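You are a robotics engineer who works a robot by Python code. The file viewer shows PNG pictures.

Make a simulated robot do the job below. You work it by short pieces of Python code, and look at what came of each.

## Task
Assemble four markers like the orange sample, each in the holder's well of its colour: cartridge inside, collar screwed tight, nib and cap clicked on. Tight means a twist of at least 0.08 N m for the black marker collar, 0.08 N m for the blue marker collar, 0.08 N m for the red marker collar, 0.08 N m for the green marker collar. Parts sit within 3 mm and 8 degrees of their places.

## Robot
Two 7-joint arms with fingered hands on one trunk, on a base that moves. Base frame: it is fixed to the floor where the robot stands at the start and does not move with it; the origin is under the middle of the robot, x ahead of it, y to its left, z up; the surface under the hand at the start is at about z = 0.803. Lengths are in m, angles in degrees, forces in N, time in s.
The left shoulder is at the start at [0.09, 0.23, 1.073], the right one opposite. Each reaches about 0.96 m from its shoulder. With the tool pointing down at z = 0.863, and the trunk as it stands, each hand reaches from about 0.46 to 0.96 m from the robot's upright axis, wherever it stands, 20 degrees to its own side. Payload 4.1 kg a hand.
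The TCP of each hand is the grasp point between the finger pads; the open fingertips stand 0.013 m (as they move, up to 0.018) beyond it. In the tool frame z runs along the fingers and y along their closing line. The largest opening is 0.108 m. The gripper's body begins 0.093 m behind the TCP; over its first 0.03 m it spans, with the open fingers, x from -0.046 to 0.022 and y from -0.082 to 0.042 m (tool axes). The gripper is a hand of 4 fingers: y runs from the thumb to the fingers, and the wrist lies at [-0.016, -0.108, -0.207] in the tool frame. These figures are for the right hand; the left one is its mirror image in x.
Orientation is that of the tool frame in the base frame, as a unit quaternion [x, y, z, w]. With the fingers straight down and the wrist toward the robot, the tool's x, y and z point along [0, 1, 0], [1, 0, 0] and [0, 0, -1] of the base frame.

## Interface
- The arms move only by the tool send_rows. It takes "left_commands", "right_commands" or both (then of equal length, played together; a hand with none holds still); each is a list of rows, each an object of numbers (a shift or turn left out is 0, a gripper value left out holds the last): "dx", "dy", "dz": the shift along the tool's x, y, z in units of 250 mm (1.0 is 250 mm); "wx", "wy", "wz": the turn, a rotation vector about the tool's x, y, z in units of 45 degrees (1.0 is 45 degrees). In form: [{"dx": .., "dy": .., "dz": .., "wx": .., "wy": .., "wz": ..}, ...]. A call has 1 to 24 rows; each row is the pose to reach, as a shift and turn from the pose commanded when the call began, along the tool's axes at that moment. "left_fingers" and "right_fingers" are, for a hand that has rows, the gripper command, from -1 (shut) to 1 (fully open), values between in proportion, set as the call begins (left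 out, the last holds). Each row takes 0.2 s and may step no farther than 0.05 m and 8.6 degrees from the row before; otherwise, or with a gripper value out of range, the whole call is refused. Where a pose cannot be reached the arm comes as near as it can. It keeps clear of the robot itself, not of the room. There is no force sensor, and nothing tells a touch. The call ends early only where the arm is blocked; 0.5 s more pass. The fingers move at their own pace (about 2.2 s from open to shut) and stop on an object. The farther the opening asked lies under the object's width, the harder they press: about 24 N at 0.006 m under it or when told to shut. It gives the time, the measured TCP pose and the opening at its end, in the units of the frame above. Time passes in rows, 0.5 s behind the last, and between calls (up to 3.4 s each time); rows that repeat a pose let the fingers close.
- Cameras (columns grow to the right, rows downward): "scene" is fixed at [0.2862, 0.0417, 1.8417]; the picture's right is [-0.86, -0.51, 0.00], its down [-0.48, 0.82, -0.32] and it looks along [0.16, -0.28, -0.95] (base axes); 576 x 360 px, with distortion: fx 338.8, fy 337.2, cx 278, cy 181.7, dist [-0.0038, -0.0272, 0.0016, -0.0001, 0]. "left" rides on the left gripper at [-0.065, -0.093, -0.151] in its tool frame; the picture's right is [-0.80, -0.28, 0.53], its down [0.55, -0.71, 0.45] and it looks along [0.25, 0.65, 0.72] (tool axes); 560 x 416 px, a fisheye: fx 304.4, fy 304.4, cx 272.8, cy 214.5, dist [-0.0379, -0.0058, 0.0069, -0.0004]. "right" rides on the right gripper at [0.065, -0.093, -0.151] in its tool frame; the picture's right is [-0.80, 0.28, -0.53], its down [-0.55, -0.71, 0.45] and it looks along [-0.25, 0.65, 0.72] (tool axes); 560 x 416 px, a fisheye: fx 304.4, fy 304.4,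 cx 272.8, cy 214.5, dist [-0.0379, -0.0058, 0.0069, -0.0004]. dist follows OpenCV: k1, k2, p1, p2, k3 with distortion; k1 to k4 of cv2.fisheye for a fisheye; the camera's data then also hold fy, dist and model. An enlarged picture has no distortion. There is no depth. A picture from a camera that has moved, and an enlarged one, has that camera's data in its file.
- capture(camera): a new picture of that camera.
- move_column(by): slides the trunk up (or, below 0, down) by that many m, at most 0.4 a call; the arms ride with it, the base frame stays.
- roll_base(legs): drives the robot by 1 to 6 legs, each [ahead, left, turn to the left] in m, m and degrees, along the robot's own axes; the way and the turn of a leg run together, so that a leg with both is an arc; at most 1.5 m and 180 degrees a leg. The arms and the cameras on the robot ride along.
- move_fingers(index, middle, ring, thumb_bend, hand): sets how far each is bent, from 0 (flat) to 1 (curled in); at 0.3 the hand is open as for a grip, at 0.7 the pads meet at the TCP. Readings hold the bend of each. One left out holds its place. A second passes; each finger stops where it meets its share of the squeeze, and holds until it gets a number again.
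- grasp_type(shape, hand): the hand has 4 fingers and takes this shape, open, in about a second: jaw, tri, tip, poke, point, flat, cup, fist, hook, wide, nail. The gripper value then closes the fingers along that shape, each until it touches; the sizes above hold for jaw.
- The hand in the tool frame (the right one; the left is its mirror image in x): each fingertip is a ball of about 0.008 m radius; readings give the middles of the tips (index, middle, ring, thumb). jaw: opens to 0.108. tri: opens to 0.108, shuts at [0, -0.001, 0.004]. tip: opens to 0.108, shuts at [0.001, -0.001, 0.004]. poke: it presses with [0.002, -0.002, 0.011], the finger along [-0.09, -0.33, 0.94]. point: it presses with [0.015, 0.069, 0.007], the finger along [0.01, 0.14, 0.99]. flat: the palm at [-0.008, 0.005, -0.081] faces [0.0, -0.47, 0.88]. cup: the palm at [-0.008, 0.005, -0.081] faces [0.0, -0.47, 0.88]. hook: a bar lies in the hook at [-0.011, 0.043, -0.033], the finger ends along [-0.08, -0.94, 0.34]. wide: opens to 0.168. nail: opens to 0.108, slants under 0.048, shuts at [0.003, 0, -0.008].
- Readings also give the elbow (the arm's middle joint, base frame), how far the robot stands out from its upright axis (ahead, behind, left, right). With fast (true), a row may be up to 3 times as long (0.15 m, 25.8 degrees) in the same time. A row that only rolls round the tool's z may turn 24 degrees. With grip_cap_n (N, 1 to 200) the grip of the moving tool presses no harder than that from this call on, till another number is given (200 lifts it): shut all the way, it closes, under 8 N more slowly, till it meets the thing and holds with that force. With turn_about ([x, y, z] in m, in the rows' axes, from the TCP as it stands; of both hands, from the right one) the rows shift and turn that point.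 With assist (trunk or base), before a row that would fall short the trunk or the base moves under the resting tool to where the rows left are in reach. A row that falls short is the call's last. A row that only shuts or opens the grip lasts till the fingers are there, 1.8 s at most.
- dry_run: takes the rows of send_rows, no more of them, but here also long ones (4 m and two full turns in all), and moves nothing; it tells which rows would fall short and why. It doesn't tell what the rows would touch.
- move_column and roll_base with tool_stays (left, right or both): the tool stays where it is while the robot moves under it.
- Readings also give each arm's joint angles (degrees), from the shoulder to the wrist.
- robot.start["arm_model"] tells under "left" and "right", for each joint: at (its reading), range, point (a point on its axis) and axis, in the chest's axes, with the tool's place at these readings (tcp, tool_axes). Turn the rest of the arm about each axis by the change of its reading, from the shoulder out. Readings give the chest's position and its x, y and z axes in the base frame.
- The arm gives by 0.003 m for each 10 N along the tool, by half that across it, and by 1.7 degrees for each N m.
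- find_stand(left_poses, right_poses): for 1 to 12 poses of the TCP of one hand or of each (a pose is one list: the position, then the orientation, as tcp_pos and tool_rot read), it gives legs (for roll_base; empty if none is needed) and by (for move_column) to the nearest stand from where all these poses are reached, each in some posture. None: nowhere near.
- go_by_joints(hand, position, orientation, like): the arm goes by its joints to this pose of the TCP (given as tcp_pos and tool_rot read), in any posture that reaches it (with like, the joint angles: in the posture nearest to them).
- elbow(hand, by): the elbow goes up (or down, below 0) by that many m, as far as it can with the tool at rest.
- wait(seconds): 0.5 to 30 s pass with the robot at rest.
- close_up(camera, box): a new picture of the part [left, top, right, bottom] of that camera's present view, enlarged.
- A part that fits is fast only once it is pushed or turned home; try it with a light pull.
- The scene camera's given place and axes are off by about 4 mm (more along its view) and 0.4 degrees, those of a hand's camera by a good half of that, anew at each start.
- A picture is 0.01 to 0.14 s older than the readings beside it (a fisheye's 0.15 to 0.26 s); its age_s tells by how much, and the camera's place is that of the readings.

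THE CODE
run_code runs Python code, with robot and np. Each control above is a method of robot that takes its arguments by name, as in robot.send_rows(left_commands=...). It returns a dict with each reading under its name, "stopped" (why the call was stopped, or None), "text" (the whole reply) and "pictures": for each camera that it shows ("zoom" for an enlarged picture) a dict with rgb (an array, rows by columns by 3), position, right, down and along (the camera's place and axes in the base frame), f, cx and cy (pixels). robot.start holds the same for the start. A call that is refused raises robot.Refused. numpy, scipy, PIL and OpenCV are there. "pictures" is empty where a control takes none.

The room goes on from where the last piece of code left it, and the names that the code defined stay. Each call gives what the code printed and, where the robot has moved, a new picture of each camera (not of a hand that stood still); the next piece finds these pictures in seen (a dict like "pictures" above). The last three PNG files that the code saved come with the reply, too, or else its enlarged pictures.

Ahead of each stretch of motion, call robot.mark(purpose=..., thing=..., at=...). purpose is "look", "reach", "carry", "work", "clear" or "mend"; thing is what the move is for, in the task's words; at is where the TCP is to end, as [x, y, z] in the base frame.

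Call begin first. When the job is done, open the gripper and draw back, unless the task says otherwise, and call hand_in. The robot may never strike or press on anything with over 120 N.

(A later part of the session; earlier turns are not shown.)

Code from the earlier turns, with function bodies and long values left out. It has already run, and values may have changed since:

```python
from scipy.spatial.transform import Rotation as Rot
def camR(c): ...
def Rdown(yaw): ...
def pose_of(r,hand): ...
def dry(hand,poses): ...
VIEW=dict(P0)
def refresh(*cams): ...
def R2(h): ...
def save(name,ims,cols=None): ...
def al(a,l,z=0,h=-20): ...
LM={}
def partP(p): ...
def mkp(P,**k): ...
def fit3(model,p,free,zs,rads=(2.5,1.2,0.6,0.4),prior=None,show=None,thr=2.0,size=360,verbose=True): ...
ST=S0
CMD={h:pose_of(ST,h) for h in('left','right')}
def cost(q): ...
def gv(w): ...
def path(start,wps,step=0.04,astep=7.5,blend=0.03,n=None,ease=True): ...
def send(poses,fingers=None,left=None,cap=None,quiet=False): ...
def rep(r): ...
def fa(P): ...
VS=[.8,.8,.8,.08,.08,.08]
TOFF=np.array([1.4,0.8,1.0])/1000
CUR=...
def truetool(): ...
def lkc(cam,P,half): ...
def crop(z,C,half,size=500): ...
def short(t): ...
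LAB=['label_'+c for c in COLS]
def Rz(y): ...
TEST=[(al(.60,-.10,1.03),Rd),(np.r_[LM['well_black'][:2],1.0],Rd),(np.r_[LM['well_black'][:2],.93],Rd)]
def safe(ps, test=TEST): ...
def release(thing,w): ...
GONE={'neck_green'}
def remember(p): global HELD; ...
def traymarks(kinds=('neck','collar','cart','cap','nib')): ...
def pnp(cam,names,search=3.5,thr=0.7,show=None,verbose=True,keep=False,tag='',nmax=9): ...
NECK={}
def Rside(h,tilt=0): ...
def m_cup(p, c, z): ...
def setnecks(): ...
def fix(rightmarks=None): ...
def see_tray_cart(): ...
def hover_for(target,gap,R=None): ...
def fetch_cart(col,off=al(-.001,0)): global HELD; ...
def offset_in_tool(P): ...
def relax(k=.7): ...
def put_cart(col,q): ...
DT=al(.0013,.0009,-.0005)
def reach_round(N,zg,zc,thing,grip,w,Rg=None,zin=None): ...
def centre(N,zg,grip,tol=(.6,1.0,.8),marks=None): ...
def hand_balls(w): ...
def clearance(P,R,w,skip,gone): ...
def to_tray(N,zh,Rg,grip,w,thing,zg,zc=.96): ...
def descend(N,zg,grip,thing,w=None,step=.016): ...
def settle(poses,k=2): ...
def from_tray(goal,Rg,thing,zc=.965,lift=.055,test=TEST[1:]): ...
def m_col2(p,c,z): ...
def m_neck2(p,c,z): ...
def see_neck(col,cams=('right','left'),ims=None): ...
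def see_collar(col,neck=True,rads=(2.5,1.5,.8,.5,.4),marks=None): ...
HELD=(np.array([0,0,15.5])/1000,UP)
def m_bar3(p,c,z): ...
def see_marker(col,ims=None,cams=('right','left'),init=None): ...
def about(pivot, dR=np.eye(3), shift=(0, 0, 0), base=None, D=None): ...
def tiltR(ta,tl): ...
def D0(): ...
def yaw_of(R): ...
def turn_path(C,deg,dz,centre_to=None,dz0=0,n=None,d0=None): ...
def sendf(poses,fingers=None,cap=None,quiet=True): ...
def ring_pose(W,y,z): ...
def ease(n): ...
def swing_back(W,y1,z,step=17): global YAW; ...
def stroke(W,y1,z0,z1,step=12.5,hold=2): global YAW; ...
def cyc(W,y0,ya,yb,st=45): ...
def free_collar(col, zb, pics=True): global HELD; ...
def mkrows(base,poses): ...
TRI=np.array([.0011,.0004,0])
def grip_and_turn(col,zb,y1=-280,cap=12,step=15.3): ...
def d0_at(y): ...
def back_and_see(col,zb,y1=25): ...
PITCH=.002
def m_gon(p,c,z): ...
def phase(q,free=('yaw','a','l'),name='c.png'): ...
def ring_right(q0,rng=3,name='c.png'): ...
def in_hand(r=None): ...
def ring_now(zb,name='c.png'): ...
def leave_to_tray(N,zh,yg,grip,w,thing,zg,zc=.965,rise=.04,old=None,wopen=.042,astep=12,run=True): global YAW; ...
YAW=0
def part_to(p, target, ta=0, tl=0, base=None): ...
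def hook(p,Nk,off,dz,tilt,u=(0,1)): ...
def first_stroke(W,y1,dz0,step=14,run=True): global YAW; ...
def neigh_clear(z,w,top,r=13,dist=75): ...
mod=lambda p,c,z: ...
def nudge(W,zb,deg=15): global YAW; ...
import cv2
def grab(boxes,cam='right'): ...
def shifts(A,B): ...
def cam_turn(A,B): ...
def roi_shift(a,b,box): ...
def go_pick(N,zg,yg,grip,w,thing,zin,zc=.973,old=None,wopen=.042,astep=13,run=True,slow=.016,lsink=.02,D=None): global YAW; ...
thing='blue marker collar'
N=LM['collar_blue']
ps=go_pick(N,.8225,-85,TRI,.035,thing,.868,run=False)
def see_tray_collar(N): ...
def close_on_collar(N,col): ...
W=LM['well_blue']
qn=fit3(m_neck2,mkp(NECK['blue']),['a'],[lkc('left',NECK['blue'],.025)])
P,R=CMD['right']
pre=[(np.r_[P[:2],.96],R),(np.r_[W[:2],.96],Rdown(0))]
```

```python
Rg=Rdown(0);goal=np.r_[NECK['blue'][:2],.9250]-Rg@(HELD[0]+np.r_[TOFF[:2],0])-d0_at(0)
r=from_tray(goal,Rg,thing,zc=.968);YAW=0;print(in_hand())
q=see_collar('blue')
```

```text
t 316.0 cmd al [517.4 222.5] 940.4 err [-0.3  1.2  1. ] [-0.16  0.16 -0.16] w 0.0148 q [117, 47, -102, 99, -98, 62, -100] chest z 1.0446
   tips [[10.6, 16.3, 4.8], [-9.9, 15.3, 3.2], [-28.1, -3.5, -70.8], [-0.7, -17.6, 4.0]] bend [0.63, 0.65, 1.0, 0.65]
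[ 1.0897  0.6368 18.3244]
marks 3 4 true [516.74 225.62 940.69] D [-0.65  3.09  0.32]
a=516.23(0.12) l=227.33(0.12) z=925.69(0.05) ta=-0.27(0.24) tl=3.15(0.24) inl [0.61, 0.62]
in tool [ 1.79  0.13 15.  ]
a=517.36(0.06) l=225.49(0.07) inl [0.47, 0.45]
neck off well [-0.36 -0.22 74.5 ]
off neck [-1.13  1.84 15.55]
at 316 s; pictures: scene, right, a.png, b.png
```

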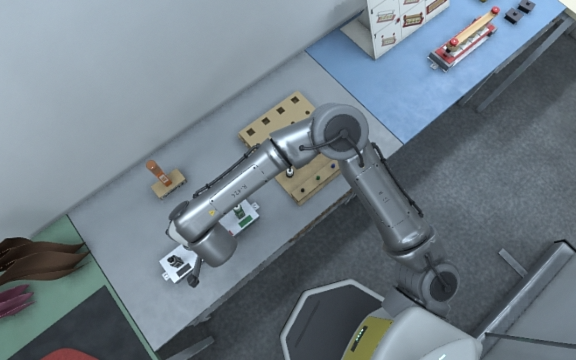

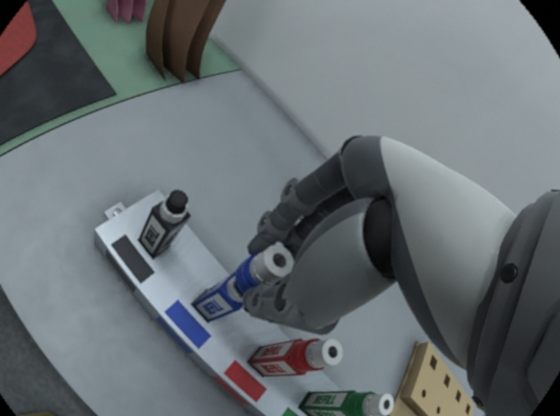

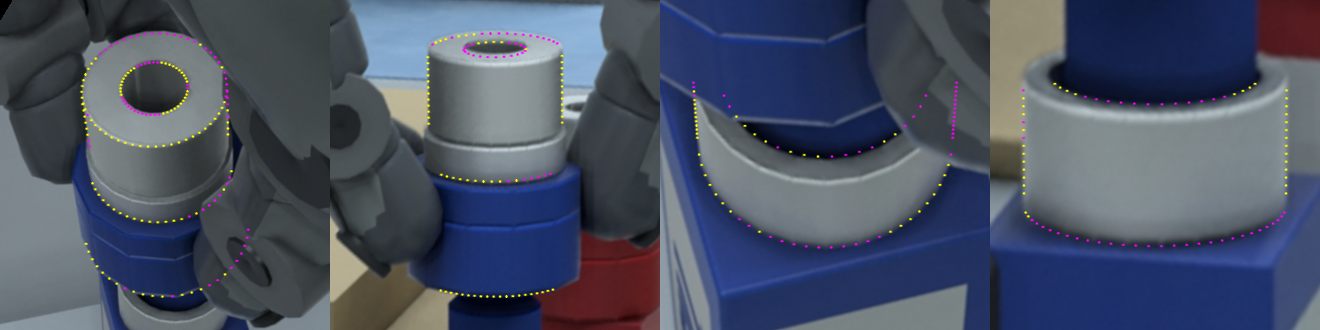

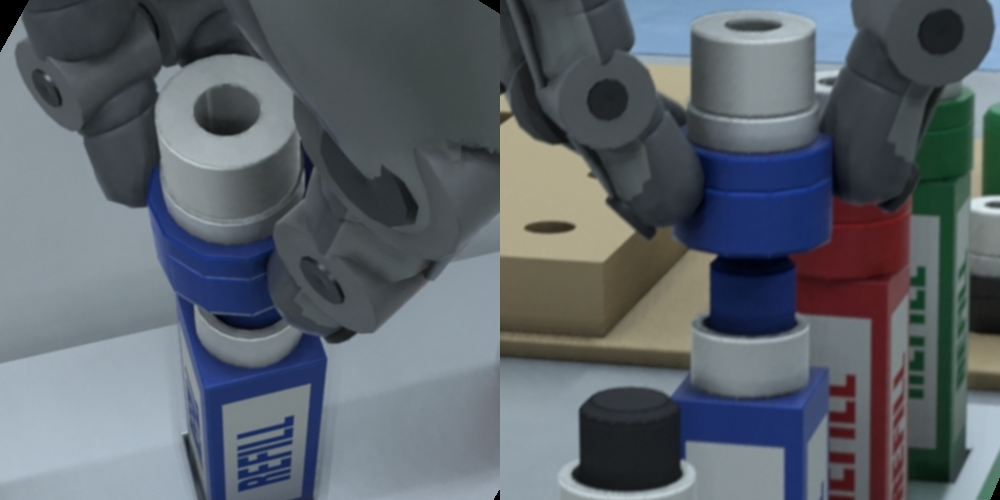

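```python
robot.mark(purpose="carry",thing=thing,at=[W[0],W[1],.921])
Nk=NECK['blue'];ps=[hook(q,Nk,*k) for k in[(.3,13,3),(.2,9,3.3),(.5,4.5,4.2),(1,1.3,5.4),(1,.9,5.5),(1,.9,5.5)]]
r=send(ps);q=see_collar('blue')
```

```text
t 317.7 cmd al [518.6 222.3] 925.8 err [-0.9  1.2 -0.3] [ 0.01  0.07 -0.31] w 0.0143 q [116, 45, -102, 98, -98, 63, -100] chest z 1.0446
   tips [[10.6, 16.3, 4.8], [-9.9, 15.0, 3.6], [-28.1, -3.5, -70.8], [-0.7, -17.6, 4.0]] bend [0.63, 0.65, 1.0, 0.65]
marks 3 4 true [518.36 224.77 925.22] D [-0.23  2.46 -0.56]
a=518.27(0.13) l=226.01(0.12) z=910.01(0.05) ta=0.23(0.24) tl=4.94(0.23) inl [0.65, 0.46]
in tool [ 1.75  0.62 15.15]
a=517.45(0.06) l=225.06(0.10) inl [0.29, 0.27]
neck off well [-0.27 -0.65 74.5 ]
off neck [ 0.82  0.95 -0.14]
at 318 s; pictures: scene, right, a.png, b.png
```

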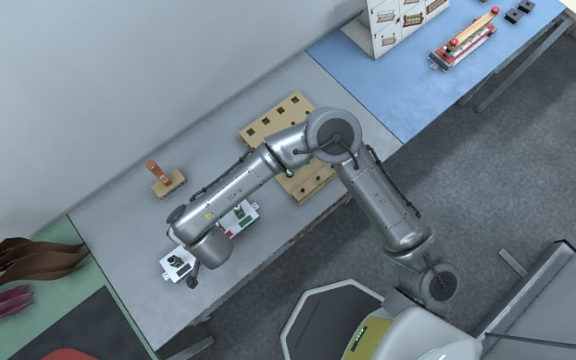

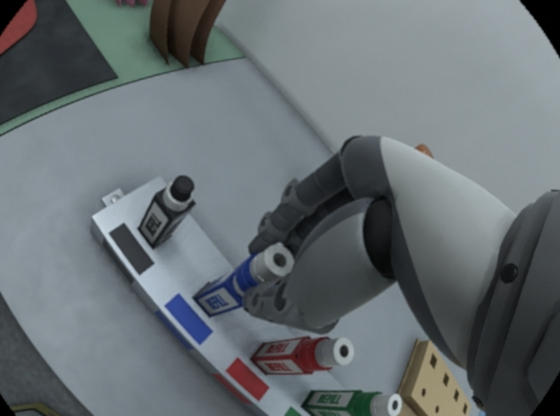

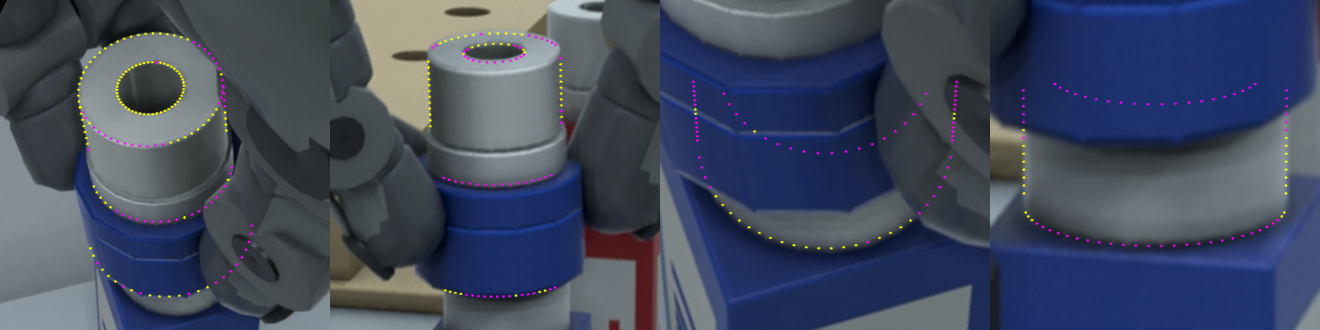

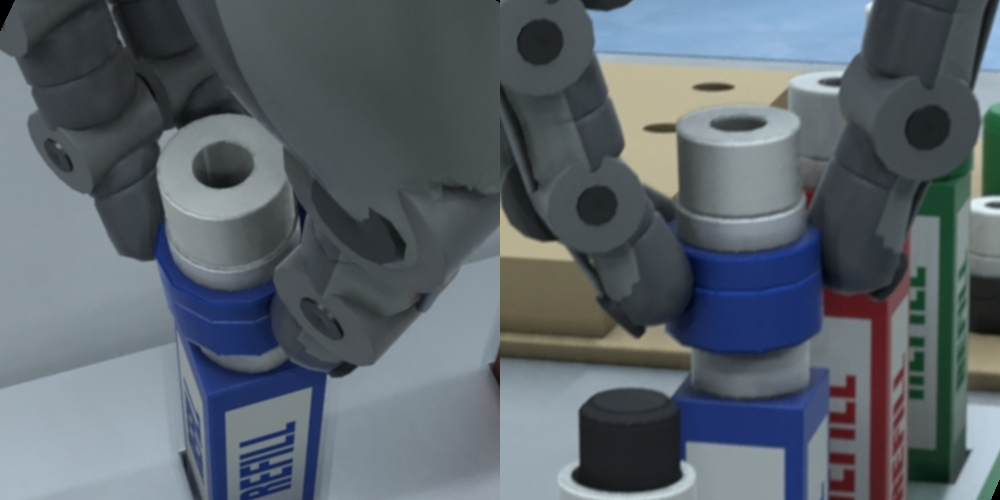

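```python
Nq=NECK['blue']
ps=[hook(q,Nq,*k) for k in[(.6,.2,5.3),(-.3,.15,5.5),(-1.2,0,5.4),(-1.4,-.8,4.6),(-1.3,-2,3),(-.8,-3.2,1.2),(-.3,-3.9,0),(-.3,-3.9,0),(-.3,-3.9,0)]]
r=send(ps);q=see_collar('blue',neck=False);b,top=see_marker('blue')
```

```text
t 320.0 cmd al [517.7 219.8] 921.8 err [ 0.1 -0.2  0.2] [-0.09  0.12 -0.32] w 0.0137 q [116, 48, -103, 101, -101, 59, -96] chest z 1.0441
   tips [[10.6, 16.3, 4.8], [-9.9, 15.0, 3.6], [-28.1, -3.5, -70.8], [-0.7, -17.6, 4.0]] bend [0.63, 0.65, 1.0, 0.65]
marks 3 4 true [517.82 221.31 921.7 ] D [ 0.1   1.56 -0.15]
a=517.54(0.15) l=224.07(0.12) z=906.96(0.04) ta=-0.15(0.27) tl=-1.01(0.22) inl [0.63, 0.52]
in tool [ 2.08  0.5  14.85]
off neck [ 0.09 -0.99 -3.19]
a=517.38(0.13) l=225.57(0.14) z=808.44(0.07) ta=0.10(0.12) tl=-0.97(0.13) yaw=-20.05(0.19) inl [1.0, 0.62]
neck top [517.57 223.84 910.53] off well [-0.15 -1.87 74.89]
at 320 s; pictures: scene, right, a.png, b.png
```

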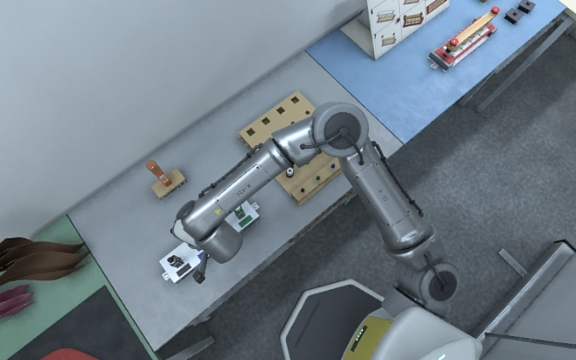

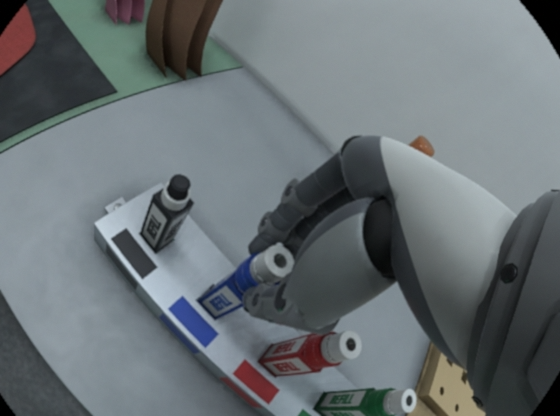

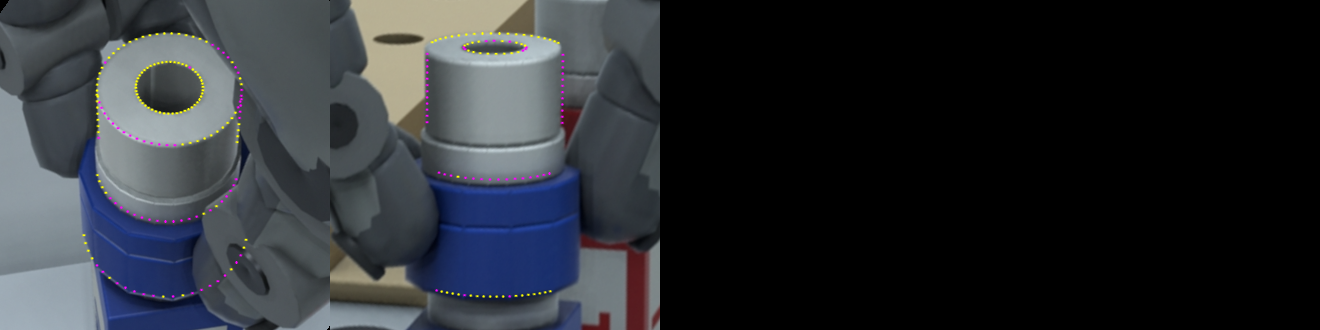

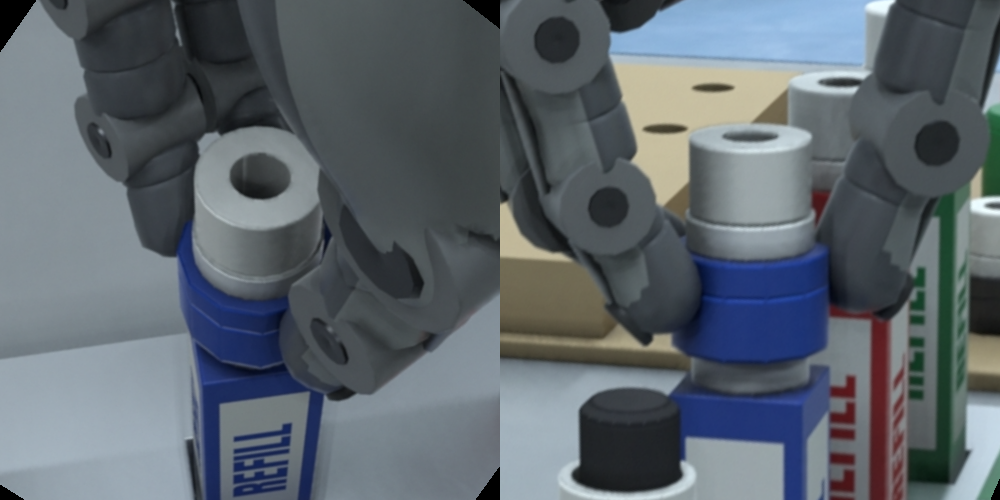

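```python
def first_stroke(W,y1,dz0,q,step=14,run=True):
    global YAW
    P,R=CMD['right'];n=int(np.ceil(abs(y1-YAW)/step+1.75));Ru=tiltR(q['ta'],q['tl']).T@R;dR=Rot.from_matrix(Ru.T@R).as_rotvec()
    def pose(y,z):
        Rk=Rz(y-YAW)@Ru;o=Rk@(HELD[0]+TOFF);return np.r_[W[:2]-o[:2],z]-d0_at(y),Rk
    dP=P-pose(YAW,P[2])[0];ps=[]
    for i,k in enumerate(ease(n)):
        y=YAW+(y1-YAW)*k;Pk,Rk=pose(y,P[2]+dz0*min(1,(i+1)/2)-PITCH*(YAW-y)/360);f=max(0,1-5*k);ps.append((Pk+dP*f,Rk@Rot.from_rotvec(dR*f).as_matrix()))
    ps+=ps[-1:]*min(1,24-len(ps));t=dry('right',ps)
    if not run or not t.startswith('every'): print(short(t),fa(dP));return None
    robot.mark(purpose="work",thing=thing,at=ps[-1][0].tolist())
    r=sendf(ps,quiet=False);YAW=y1;return r
r=first_stroke(W,-280,-.0011,q);assert r;print(in_hand())
q=back_and_see('blue',.9048)
```

```text
t 325.1 cmd al [520.8 224.8] 919.2 err [0.4 1.  0.6] [0.1  0.2  0.03] w 0.0136 q [112, 51, -120, 88, -18, 38, 116] chest z 1.0439
   tips [[10.6, 16.3, 4.8], [-10.1, 14.4, 4.2], [-28.1, -3.5, -70.8], [-0.7, -17.6, 4.0]] bend [0.63, 0.66, 1.0, 0.65]
[ 1.6166  0.4611 18.2091]
t 331.0 cmd al [518.3 223.5] 919.8 err [-1.   0.2  0.2] [-0.41 -0.01  0.07] w 0.0431 q [113, 52, -103, 99, -93, 45, -129] chest z 1.0434
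   tips [[10.1, 28.8, 4.4], [-9.8, 28.6, 3.4], [-26.4, -7.7, -59.8], [-2.2, -29.5, 2.7]] bend [0.54, 0.55, 0.95, 0.55]
marks 3 4 true [517.92 225.58 919.59] D [-0.37  2.1  -0.21]
marks 3 4 true [517.92 225.58 919.59] D [-0.37  2.1  -0.21]
a=517.50(0.11) l=225.45(0.10) z=905.05(0.04) ta=0.55(0.22) tl=-0.11(0.20) inl [0.6, 0.71]
in tool [ 0.25 -0.36 14.55]
off neck [ 0.05  0.39 -5.09]
D0 [0.04 0.55 0.  ]
at 331 s; pictures: scene, right, a.png, b.png
```

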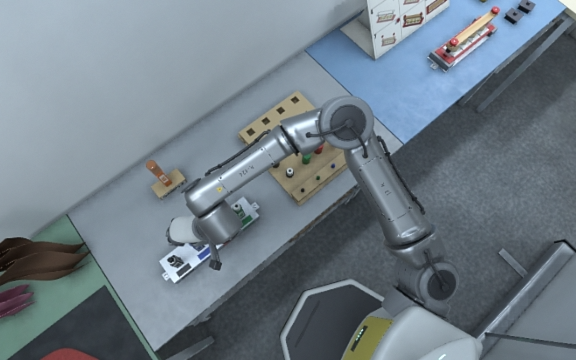

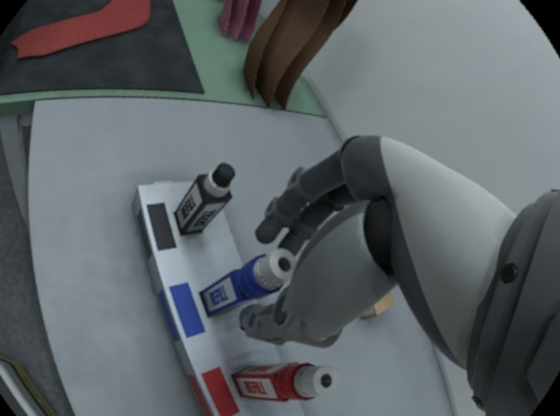

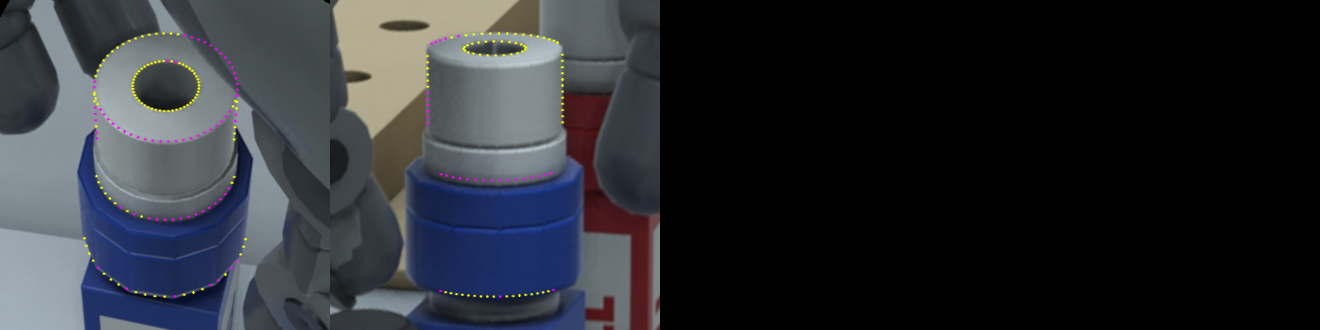

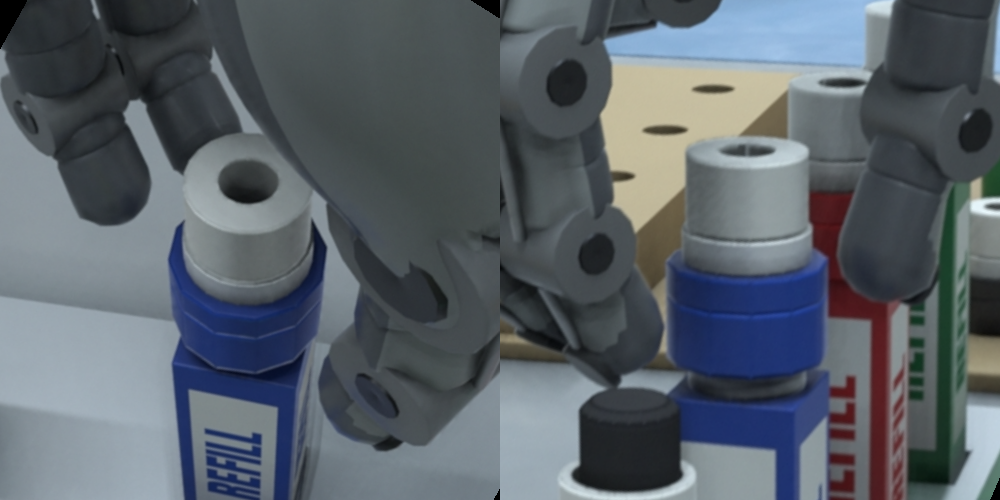

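```python
zb=q['z']/1000
r=grip_and_turn('blue',zb);print(in_hand());zb-=.0017
q=back_and_see('blue',zb);assert abs(q['z']/1000-zb)<.0005 and min(q['inl'])>.4
zb=q['z']/1000
r=grip_and_turn('blue',zb);print(in_hand());zb-=.0017
q=back_and_see('blue',zb);g=phase(q)
```

```text
t 338.0 cmd al [519.4 224.8] 917.8 err [0.  0.1 0.6] [ 0.01  0.11 -0.1 ] w 0.0194 q [112, 51, -120, 90, -20, 36, 117] chest z 1.0431
   tips [[10.1, 15.3, 3.9], [-10.6, 13.6, 2.8], [-28.1, -4.4, -70.4], [-0.3, -17.6, 3.5]] bend [0.64, 0.66, 1.0, 0.62]
[ 0.928   0.1056 17.7481]
t 343.9 cmd al [518.3 223.5] 918.3 err [ 0.8  0.3 -0.3] [-0.1   0.06  0.16] w 0.0419 q [113, 52, -103, 99, -93, 44, -129] chest z 1.0434
   tips [[10.1, 27.6, 4.1], [-10.1, 28.0, 4.2], [-27.5, -6.3, -60.2], [-2.4, -29.5, 2.7]] bend [0.55, 0.55, 0.95, 0.54]
marks 3 4 true [518.86 225.21 917.82] D [ 0.56  1.73 -0.53]
marks 3 4 true [518.86 225.21 917.82] D [ 0.56  1.73 -0.53]
a=517.39(0.11) l=225.57(0.11) z=903.41(0.04) ta=0.52(0.22) tl=-0.05(0.20) inl [0.64, 0.67]
in tool [ 1.3 -0.8 14.4]
off neck [-0.06  0.51 -6.73]
D0 [0.98 0.18 0.  ]
t 350.7 cmd al [519.4 224.8] 916.4 err [0.2 0.4 0.6] [-0.09  0.24  0.13] w 0.0183 q [113, 51, -121, 90, -20, 36, 117] chest z 1.0421
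   tips [[9.6, 16.8, 3.5], [-10.2, 11.5, 4.1], [-28.1, -4.8, -70.8], [-0.3, -17.6, 2.9]] bend [0.63, 0.67, 1.0, 0.62]
[ 3.5066 -0.0709 17.9376]
t 356.5 cmd al [518.3 223.5] 916.7 err [0.2 1.9 0.5] [-0.1   0.06  0.16] w 0.0427 q [113, 52, -103, 99, -93, 44, -129] chest z 1.0419
   tips [[10.9, 28.4, 4.9], [-9.6, 28.9, 3.4], [-27.0, -7.1, -59.9], [-2.3, -30.1, 3.1]] bend [0.54, 0.55, 0.95, 0.53]
marks 2 4 true [516.24 225.62 916.32] D [-2.06  2.14 -0.39]
marks 2 4 true [516.24 225.62 916.32] D [-2.06  2.14 -0.39]
a=515.69(0.11) l=225.99(0.11) z=901.91(0.06) ta=0.21(0.21) tl=-0.38(0.22) inl [0.68, 0.33]
in tool [ 0.66 -0.11 14.41]
off neck [-1.76  0.93 -8.23]
D0 [-1.64  0.59  0.  ]
ring angle 20.3 (mod 30), in hand 25.4 score 4.43 {'yaw': np.float64(80.27), 'a': np.float64(515.63), 'l': np.float64(226.07)}
at 356 s; pictures: scene, right, a.png, b.png, c.png
```

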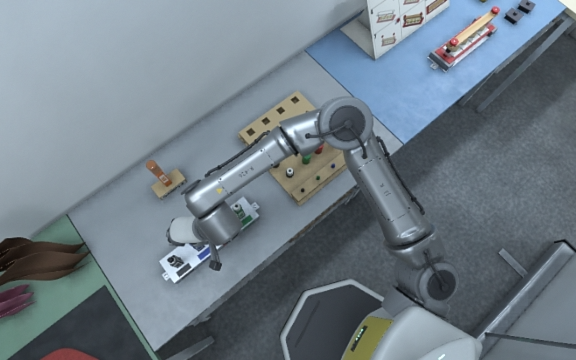

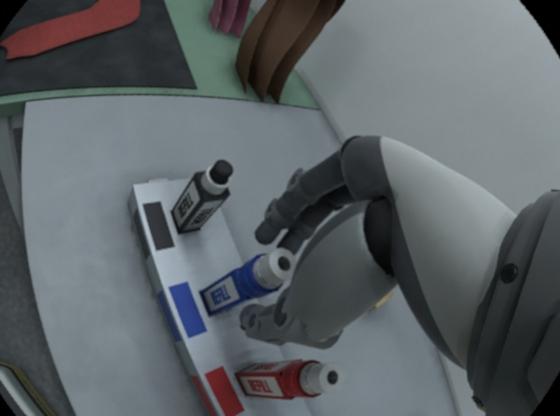

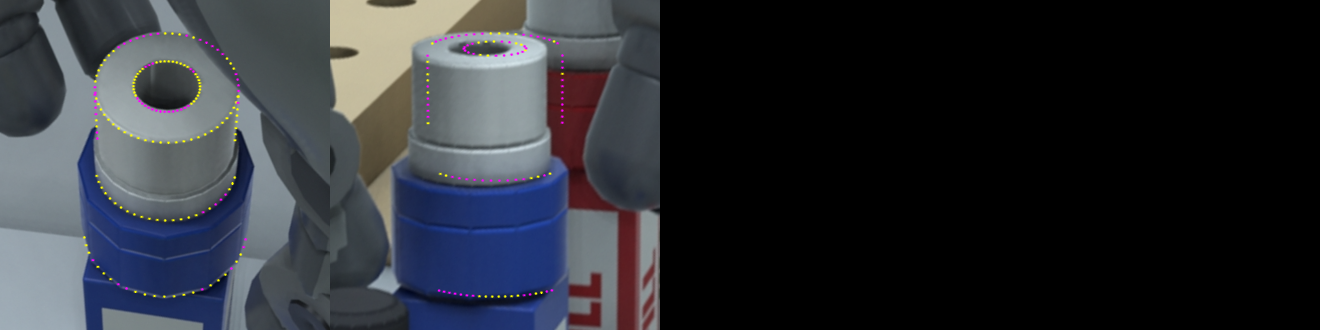

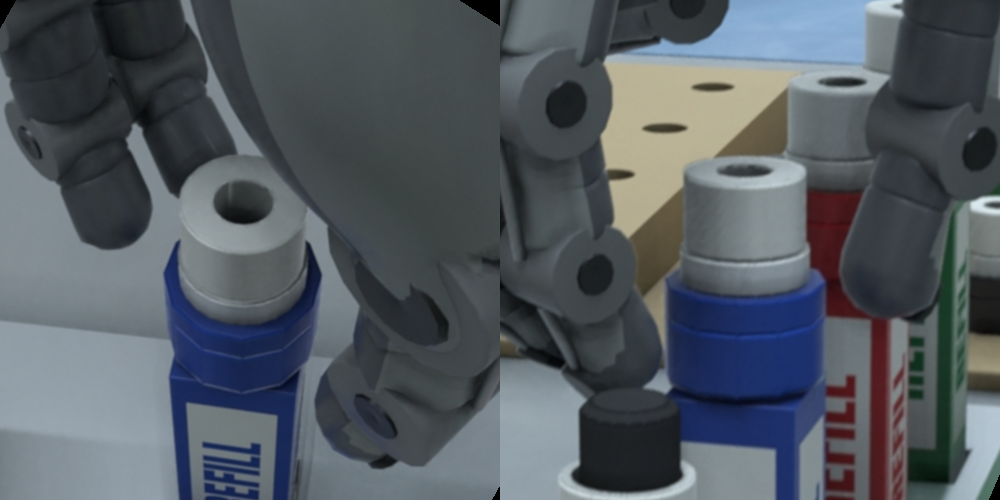

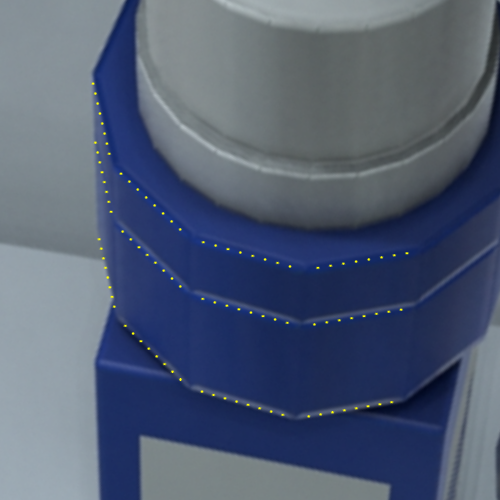

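```python
r=grip_and_turn('blue',.9017,y1=-215,cap=15,step=13)
g1=ring_now(.9004,'b.png');x=in_hand();assert abs(x[0])<7
g2=nudge(W,.9004)
```

```text
t 363.3 cmd al [518.8 227. ] 915.1 err [ 0.1 -1.4 -0.2] [ 0.04  0.41 -0.23] w 0.0169 q [104, 34, -111, 57, -22, 89, 64] chest z 1.0406
   tips [[8.7, 9.3, 3.1], [-10.0, 16.8, 3.3], [-26.8, -4.3, -70.5], [-0.1, -18.1, 2.5]] bend [0.7, 0.63, 1.0, 0.62]
in hand [-6.3 -1.  18.2]
{'a': np.float64(518.19), 'l': np.float64(230.9), 'z': np.float64(900.4), 'ta': np.float64(0.65), 'tl': np.float64(3.47)} [0.3619047619047619]
ring angle 5.6 (mod 30), in hand 10.9 score 3.41 {'yaw': np.float64(-144.42), 'a': np.float64(518.08), 'l': np.float64(230.34)}
t 364.6 cmd al [519.2 226.6] 915.1 err [ 0.1 -1.5  1.1] [ 0.02  0.62 -0.01] w 0.0167 q [104, 39, -111, 65, -19, 78, 75] chest z 1.0428
   tips [[8.5, 7.4, 3.3], [-8.8, 17.2, 4.2], [-26.8, -4.3, -70.5], [-0.1, -18.1, 2.5]] bend [0.71, 0.63, 1.0, 0.62]
in hand [-7.8 -1.3 18.5]
{'a': np.float64(520.3), 'l': np.float64(232.97), 'z': np.float64(900.4), 'ta': np.float64(2.01), 'tl': np.float64(2.47)} [0.2857142857142857]
ring angle 8.5 (mod 30), in hand 28.6 score 2.03 {'yaw': np.float64(-171.52), 'a': np.float64(520.38), 'l': np.float64(233.08)}
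at 365 s; pictures: scene, right, b.png, c.png
```

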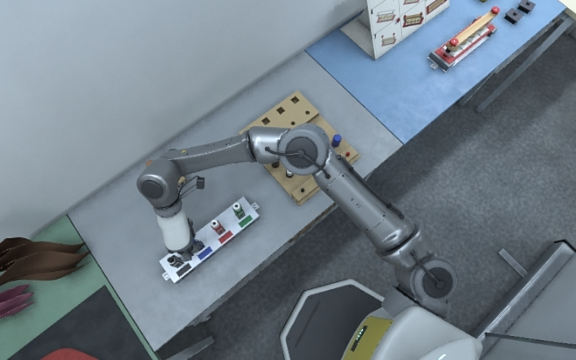

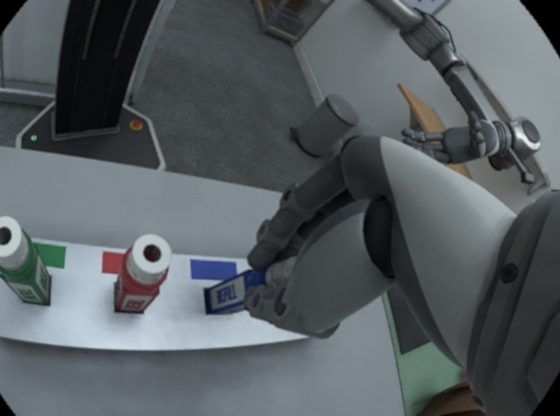

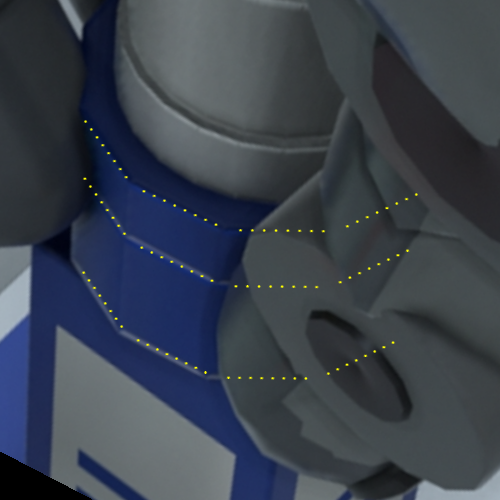

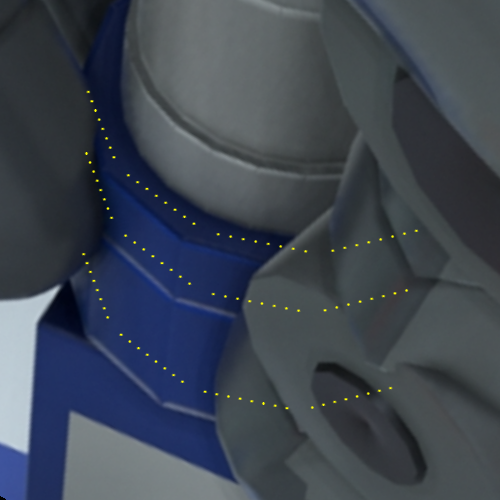

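```python
def windup(A,B,deps):
    J=[];y=[]
    for a,b,dep in zip(A,B,deps):
        try: c,s,cc=roi_shift(a,b,(25,25,225,225))
        except Exception: continue
        if cc<.95: print('skip',cc);continue
        Rm=np.c_[a['right'],a['down'],a['along']]
        def ray(uv): v=Rm@np.r_[(uv[0]-a['cx'])/a['f'],(uv[1]-a['cy'])/a['f'],1];return v/np.linalg.norm(v)
        d0,d1=ray(c),ray(c+s);K=np.array([[0,-d0[2],d0[1]],[d0[2],0,-d0[0]],[-d0[1],d0[0],0]])
        if dep<0: dep=(-dep-a['position'][2])/d0[2]      # a height instead of a distance
        J.append(np.c_[K,-(np.eye(3)-np.outer(d0,d0))/dep]);y.append(d1-d0)
    J=np.vstack(J);y=np.concatenate(y);x=np.linalg.lstsq(np.vstack([J,np.c_[np.zeros((3,3)),np.eye(3)*.05]]),np.r_[y,0,0,0],rcond=None)[0]
    t=x[3:]+np.cross(x[:3],CMD['right'][0]-np.array(A[0]['position']))
    print('turn deg',np.round(np.degrees(x[:3]),3),'TCP shift mm',np.round(t*1000,2),'res deg',np.round(np.degrees(np.abs(J@x-y).max()),3));return x[:3],t
BX=[[115,105,160,150],[15,100,60,145],[295,95,355,155],[255,2,305,52],[25,235,70,280],[185,250,225,290]];deps=[-.2,-.2,-.15,-.1,-.8356,-.8356]
x=in_hand();off=CMD['right'][1]@np.r_[x[:2]/1000,0]
A=grab(BX);r=release(thing,.044);rep(r);B=grab(BX);w_,t_=windup(A,B,deps)
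F=np.r_[t_[:2],0]/.00015;print('twist about the collar axis',np.degrees(w_[2])/1.7-np.cross(off,F)[2],'force',np.round(F,1))
save('a.png',[cv2.resize(x['rgb'],(200,200)) for x in A+B],6)
```

```text
t 366.3 cmd al [519.2 226.6] 915.1 err [0.1 1.  1.2] [ 0.07  0.15 -0.01] w 0.0437 q [104, 39, -111, 65, -19, 78, 75] chest z 1.0415
   tips [[10.0, 29.6, 4.3], [-9.5, 29.2, 3.9], [-26.7, -7.7, -59.7], [-2.6, -29.3, 3.1]] bend [0.54, 0.54, 0.95, 0.54]
skip 0.8907013996667593
turn deg [ 0.102 -0.374  0.05 ] TCP shift mm [ 1.29  1.57 -1.38] res deg 0.032
twist about the collar axis -0.00700774503422355 force [ 8.6 10.5  0. ]
at 366 s; pictures: scene, right, a.png
```

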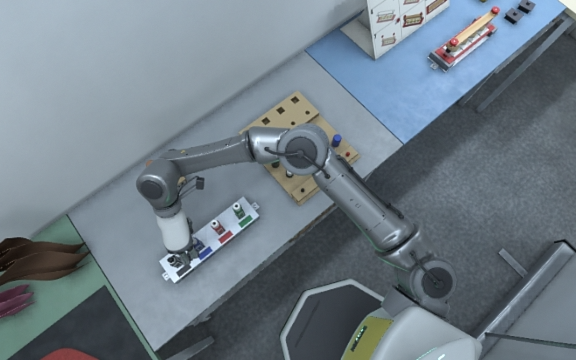

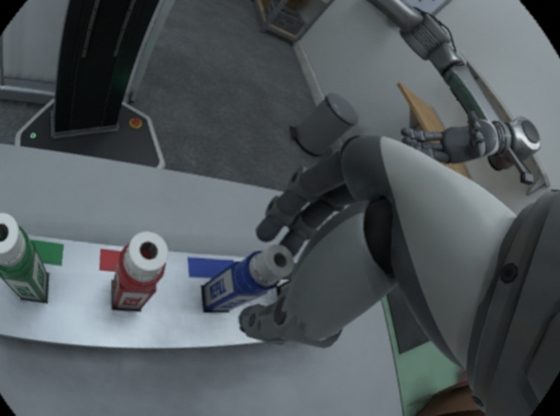

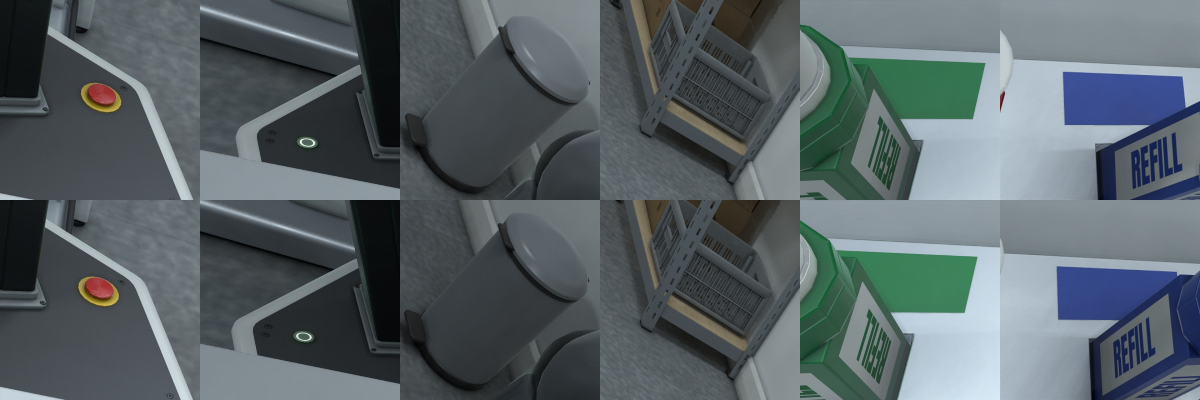

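```python
def ring_vs_barrel(col,zb=.9005,name='c.png',held=False):
    W=LM['well_'+col];refresh('right');c=VIEW['right'];v=dict(cam='right',pos=np.array(c['position']),R=camR(c),tcp=pose_of(ST,'right'),tag='')
    pnp('right',LAB,verbose=False,thr=.5);pnp('left',LAB[::-1],verbose=False)
    C=np.r_[W[:2],zb]
    if held: Pt,Rt=truetool();C[:2]=(Pt+Rt@np.r_[in_hand()[:2]/1000,0])[:2]
    g=ring_right(mkp(C),rng=1.5,name=name);ims=[]
    b,top=see_marker(col,ims=ims,cams=('left',),init=None);save('b.png',ims)
    print('ring minus barrel (mod 30): %.1f'%((g['yaw']-b['yaw'])%30));return g,b
g0,b0=ring_vs_barrel('blue');print(fa(truetool()[0]),truetool()[1].T@(partP(g0)-truetool()[0])*1000)
```

```text
{'a': np.float64(517.94), 'l': np.float64(224.93), 'z': np.float64(900.5), 'ta': np.float64(-0.79), 'tl': np.float64(1.62)} [0.9428571428571428]
ring angle 5.6 (mod 30), in hand 25.6 score 4.54 {'yaw': np.float64(-174.41), 'a': np.float64(517.78), 'l': np.float64(225.18)}
a=517.63(0.27) l=225.78(0.95) z=808.20(0.74) ta=0.04(0.24) tl=-0.08(0.69) yaw=-19.73(0.20) inl [0.53]
neck top [517.7  225.64 910.3 ] off well [-0.02 -0.07 74.67]
ring minus barrel (mod 30): 25.3
[519.78 228.04 915.5 ] [ 3.42    0.2891 15.0073]
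at 366 s; pictures: c.png, b.png
```

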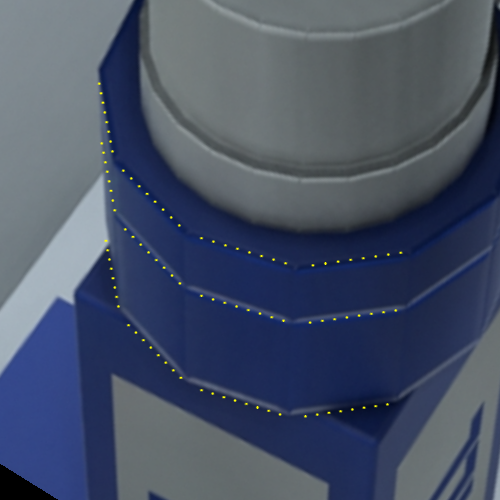

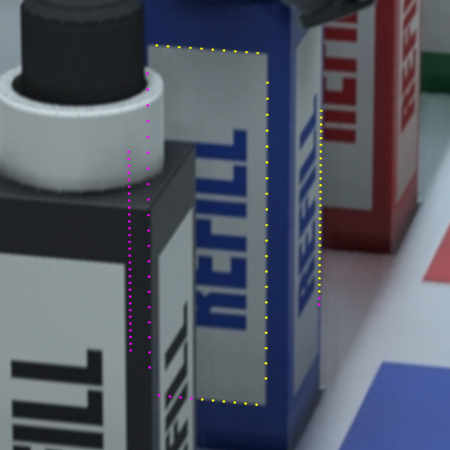

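```python
robot.mark(purpose="work",thing=thing,at=CMD['right'][0].tolist())
P,R=CMD['right'];P1=P+R@np.array([.0026,0,0])
r=send([(P1,R)]*5,-1,cap=24);print(in_hand())
piv=P1+R@np.r_[.0008,.0002,0]+R@np.r_[TOFF[:2],0]
ps=[(piv+Rz(-d)@(P1-piv),Rz(-d)@R) for d in(3,8,13,17,20,20)]
r=send(ps);YAW-=20;print(in_hand())
g1,b1=ring_vs_barrel('blue',held=True)
```

```text
t 367.7 cmd al [517.9 224.4] 915.1 err [-0.1  0.5 -1. ] [0.07 0.15 0.13] w 0.0198 q [104, 40, -111, 65, -19, 77, 75] chest z 1.0415
   tips [[10.1, 17.2, 3.9], [-9.7, 16.0, 4.1], [-26.7, -7.7, -59.7], [-1.1, -20.1, 2.5]] bend [0.63, 0.64, 0.95, 0.62]
[ 1.2345 -0.4695 19.7688]
t 369.4 cmd al [518.3 223.6] 915.1 err [0.2 0.2 0.2] [ 0.04 -0.23  0.39] w 0.0162 q [106, 46, -112, 76, -19, 61, 91] chest z 1.0415
   tips [[10.1, 16.2, 4.4], [-7.9, 15.1, 3.8], [-27.2, -4.6, -71.2], [0.5, -16.7, 3.5]] bend [0.64, 0.64, 1.0, 0.63]
[ 2.0131  0.7091 17.4747]
{'a': np.float64(517.72), 'l': np.float64(224.03), 'z': np.float64(900.5), 'ta': np.float64(-0.12), 'tl': np.float64(1.1)} [0.7428571428571429]
ring angle 0.4 (mod 30), in hand 10.1 score 3.94 {'yaw': np.float64(-179.58), 'a': np.float64(517.61), 'l': np.float64(224.38)}
a=518.18(0.26) l=225.39(0.77) z=808.39(0.59) ta=0.04(0.20) tl=-0.84(0.66) yaw=-23.09(0.20) inl [0.69]
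neck top [518.24 223.9  910.48] off well [ 0.52 -1.82 74.84]
ring minus barrel (mod 30): 23.5
at 369 s; pictures: scene, right, c.png, b.png
```

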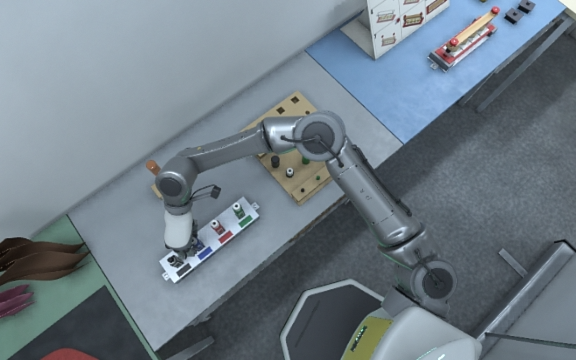

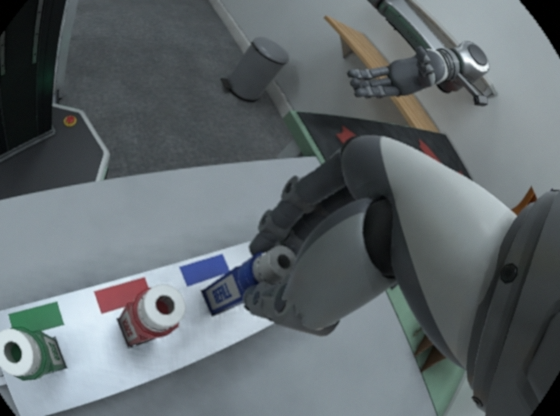

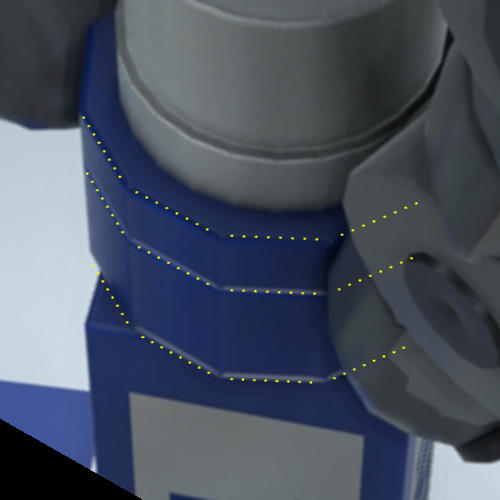

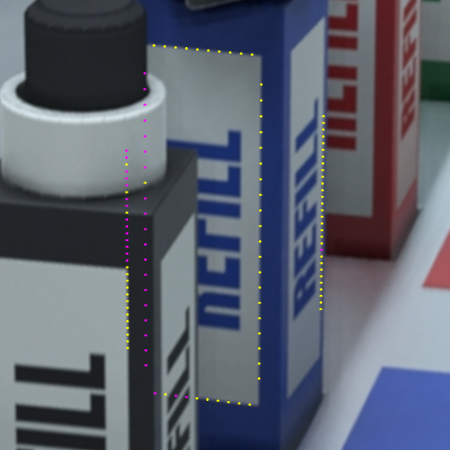

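```python
BX=[[50,100,95,145],[225,38,290,103],[310,10,370,70],[95,275,135,315],[180,250,220,290],[20,300,60,335]];deps=[-.2,-.15,-.7,-.8356,-.8356,-.8356]
x=in_hand();off=CMD['right'][1]@np.r_[x[:2]/1000,0]
A=grab(BX);r=release(thing,.042);rep(r);B=grab(BX);w_,t_=windup(A,B,deps)
g2,b2=ring_vs_barrel('blue')
N=LM['collar_black']
for y in(-100,-85,-62,-50,-35,-20): print(y,clearance(np.r_[N[:2],.8225]-Rdown(y)@TRI,Rdown(y),.036,'collar_black',GONE))
ps=go_pick(N,.8218,-62,TRI,.035,'black marker collar',.872,run=False,astep=14)
for P_,R_ in ps: print(fa(P_),round(yaw_of(R_)))
```

```text
t 371.0 cmd al [518.3 223.6] 915.1 err [ 0.4 -0.1  0.6] [-0.09 -0.13  0.15] w 0.0434 q [106, 46, -112, 76, -19, 61, 91] chest z 1.0415
   tips [[8.7, 29.1, 3.8], [-8.9, 29.2, 4.3], [-27.1, -8.4, -59.8], [-1.6, -28.3, 3.3]] bend [0.55, 0.54, 0.95, 0.54]
turn deg [-0.039  0.038 -0.265] TCP shift mm [ 0.04 -0.68 -0.05] res deg 0.027
{'a': np.float64(518.1), 'l': np.float64(224.8), 'z': np.float64(900.5), 'ta': np.float64(-0.23), 'tl': np.float64(1.95)} [0.9333333333333333]
ring angle 1.6 (mod 30), in hand 11.6 score 4.47 {'yaw': np.float64(-178.37), 'a': np.float64(518.03), 'l': np.float64(225.25)}
a=518.29(0.27) l=225.12(0.81) z=807.53(0.64) ta=0.18(0.21) tl=-0.62(0.70) yaw=-21.67(0.22) inl [0.66]
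neck top [518.6  224.01 909.62] off well [ 0.88 -1.7  73.98]
ring minus barrel (mod 30): 23.3
-100 (np.float64(24.904828408564676), 'cap_green')
-85 (np.float64(18.886778477792017), 'cap_green')
-62 (np.float64(12.332835202380338), 'cap_green')
-50 (np.float64(13.203695987944897), 'cap_green')
-35 (np.float64(11.057555841385774), 'cap_black')
-20 (np.float64(11.06026660208899), 'cap_black')
[518.26 223.59 926.09] 118
[518.26 223.59 946.11] 131
[518.35 220.18 967.44] 145
[518.95 197.36 970.39] 159
[519.81 164.82 970.87] 172
[520.66 132.29 971.35] -174
[521.52  99.76 971.82] -160
[522.37  67.23 972.3 ] -147
[523.16  37.35 971.32] -133
[524.03   4.17 964.2 ] -119
[524.94 -30.36 949.69] -105
[525.79 -62.89 934.63] -92
[526.65 -95.42 919.58] -78
[ 527.24 -117.9   908.72] -64
[ 527.65 -133.36  888.1 ] -62
[ 527.65 -133.39  872.  ] -62
[ 527.65 -133.39  859.58] -62
[ 527.65 -133.39  847.15] -62
[ 527.65 -133.39  834.72] -62
[ 527.65 -133.39  822.7 ] -62
[ 527.65 -133.39  822.3 ] -62
[ 527.65 -133.39  822.3 ] -62
at 371 s; pictures: scene, right, c.png, b.png
```

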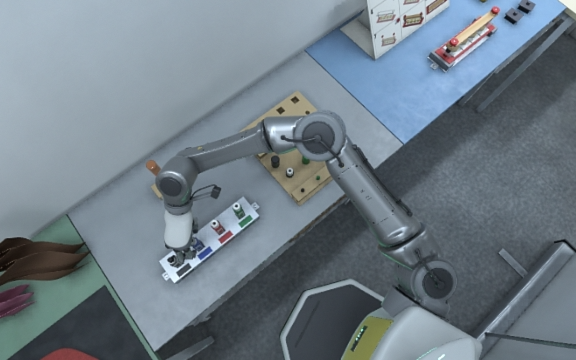

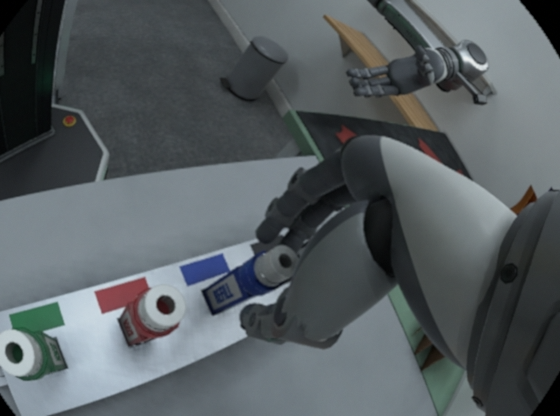

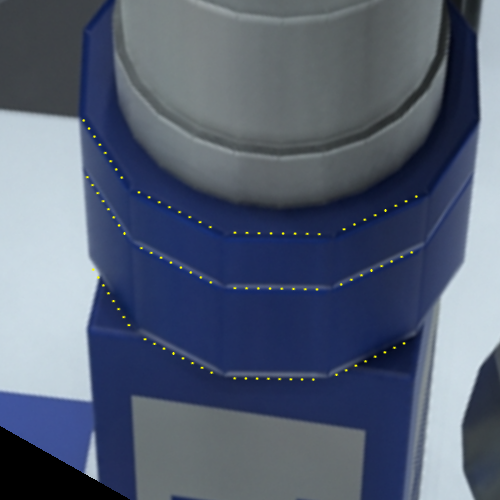

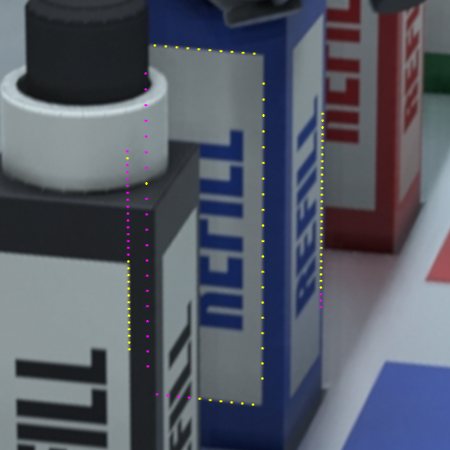

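```python
col='black';thing='black marker collar'
r=go_pick(N,.8218,-70,TRI,.035,thing,.872,astep=14,D=al(.0005,.0005))
q=see_tray_collar(N)
print({k:v for k,v in r.items() if 'base' in k or 'chest' in k or 'stand' in k});print(fa(CUR['left'][0]),VS)
```

```text
t 375.4 cmd al [ 528.4 -132.8] 821.8 err [-0.6 -0.5  0.3] [-0.23 -0.04 -0.19] w 0.0333 q [110, 74, -120, 118, -107, 83, -47] chest z 1.0429
   tips [[9.6, 24.7, 5.5], [-9.0, 24.4, 3.9], [-27.0, -6.8, -60.1], [-2.5, -26.2, 3.2]] bend [0.57, 0.57, 0.95, 0.58]
marks 5 4 true [ 528.63 -130.63  822.61] D [0.25 2.22 0.81]
a=530.02(0.04) l=-131.88(0.06) inl [0.56]
in tool [ 0.34  1.76 16.32]
{'stands out': [0.705, 0.289, 0.64, 0.59], 'chest position': [-0.0561, 0.0688, 1.0429], 'chest axes': [[1.0, -0.0001, -0.0039], [0.0001, 1.0, -0.0005], [0.0039, 0.0005, 1.0]]}
[ 408.63  688.74 1051.72] [0.8, 0.8, 0.8, 0.08, 0.08, 0.08]
at 375 s; pictures: scene, right, a.png
```

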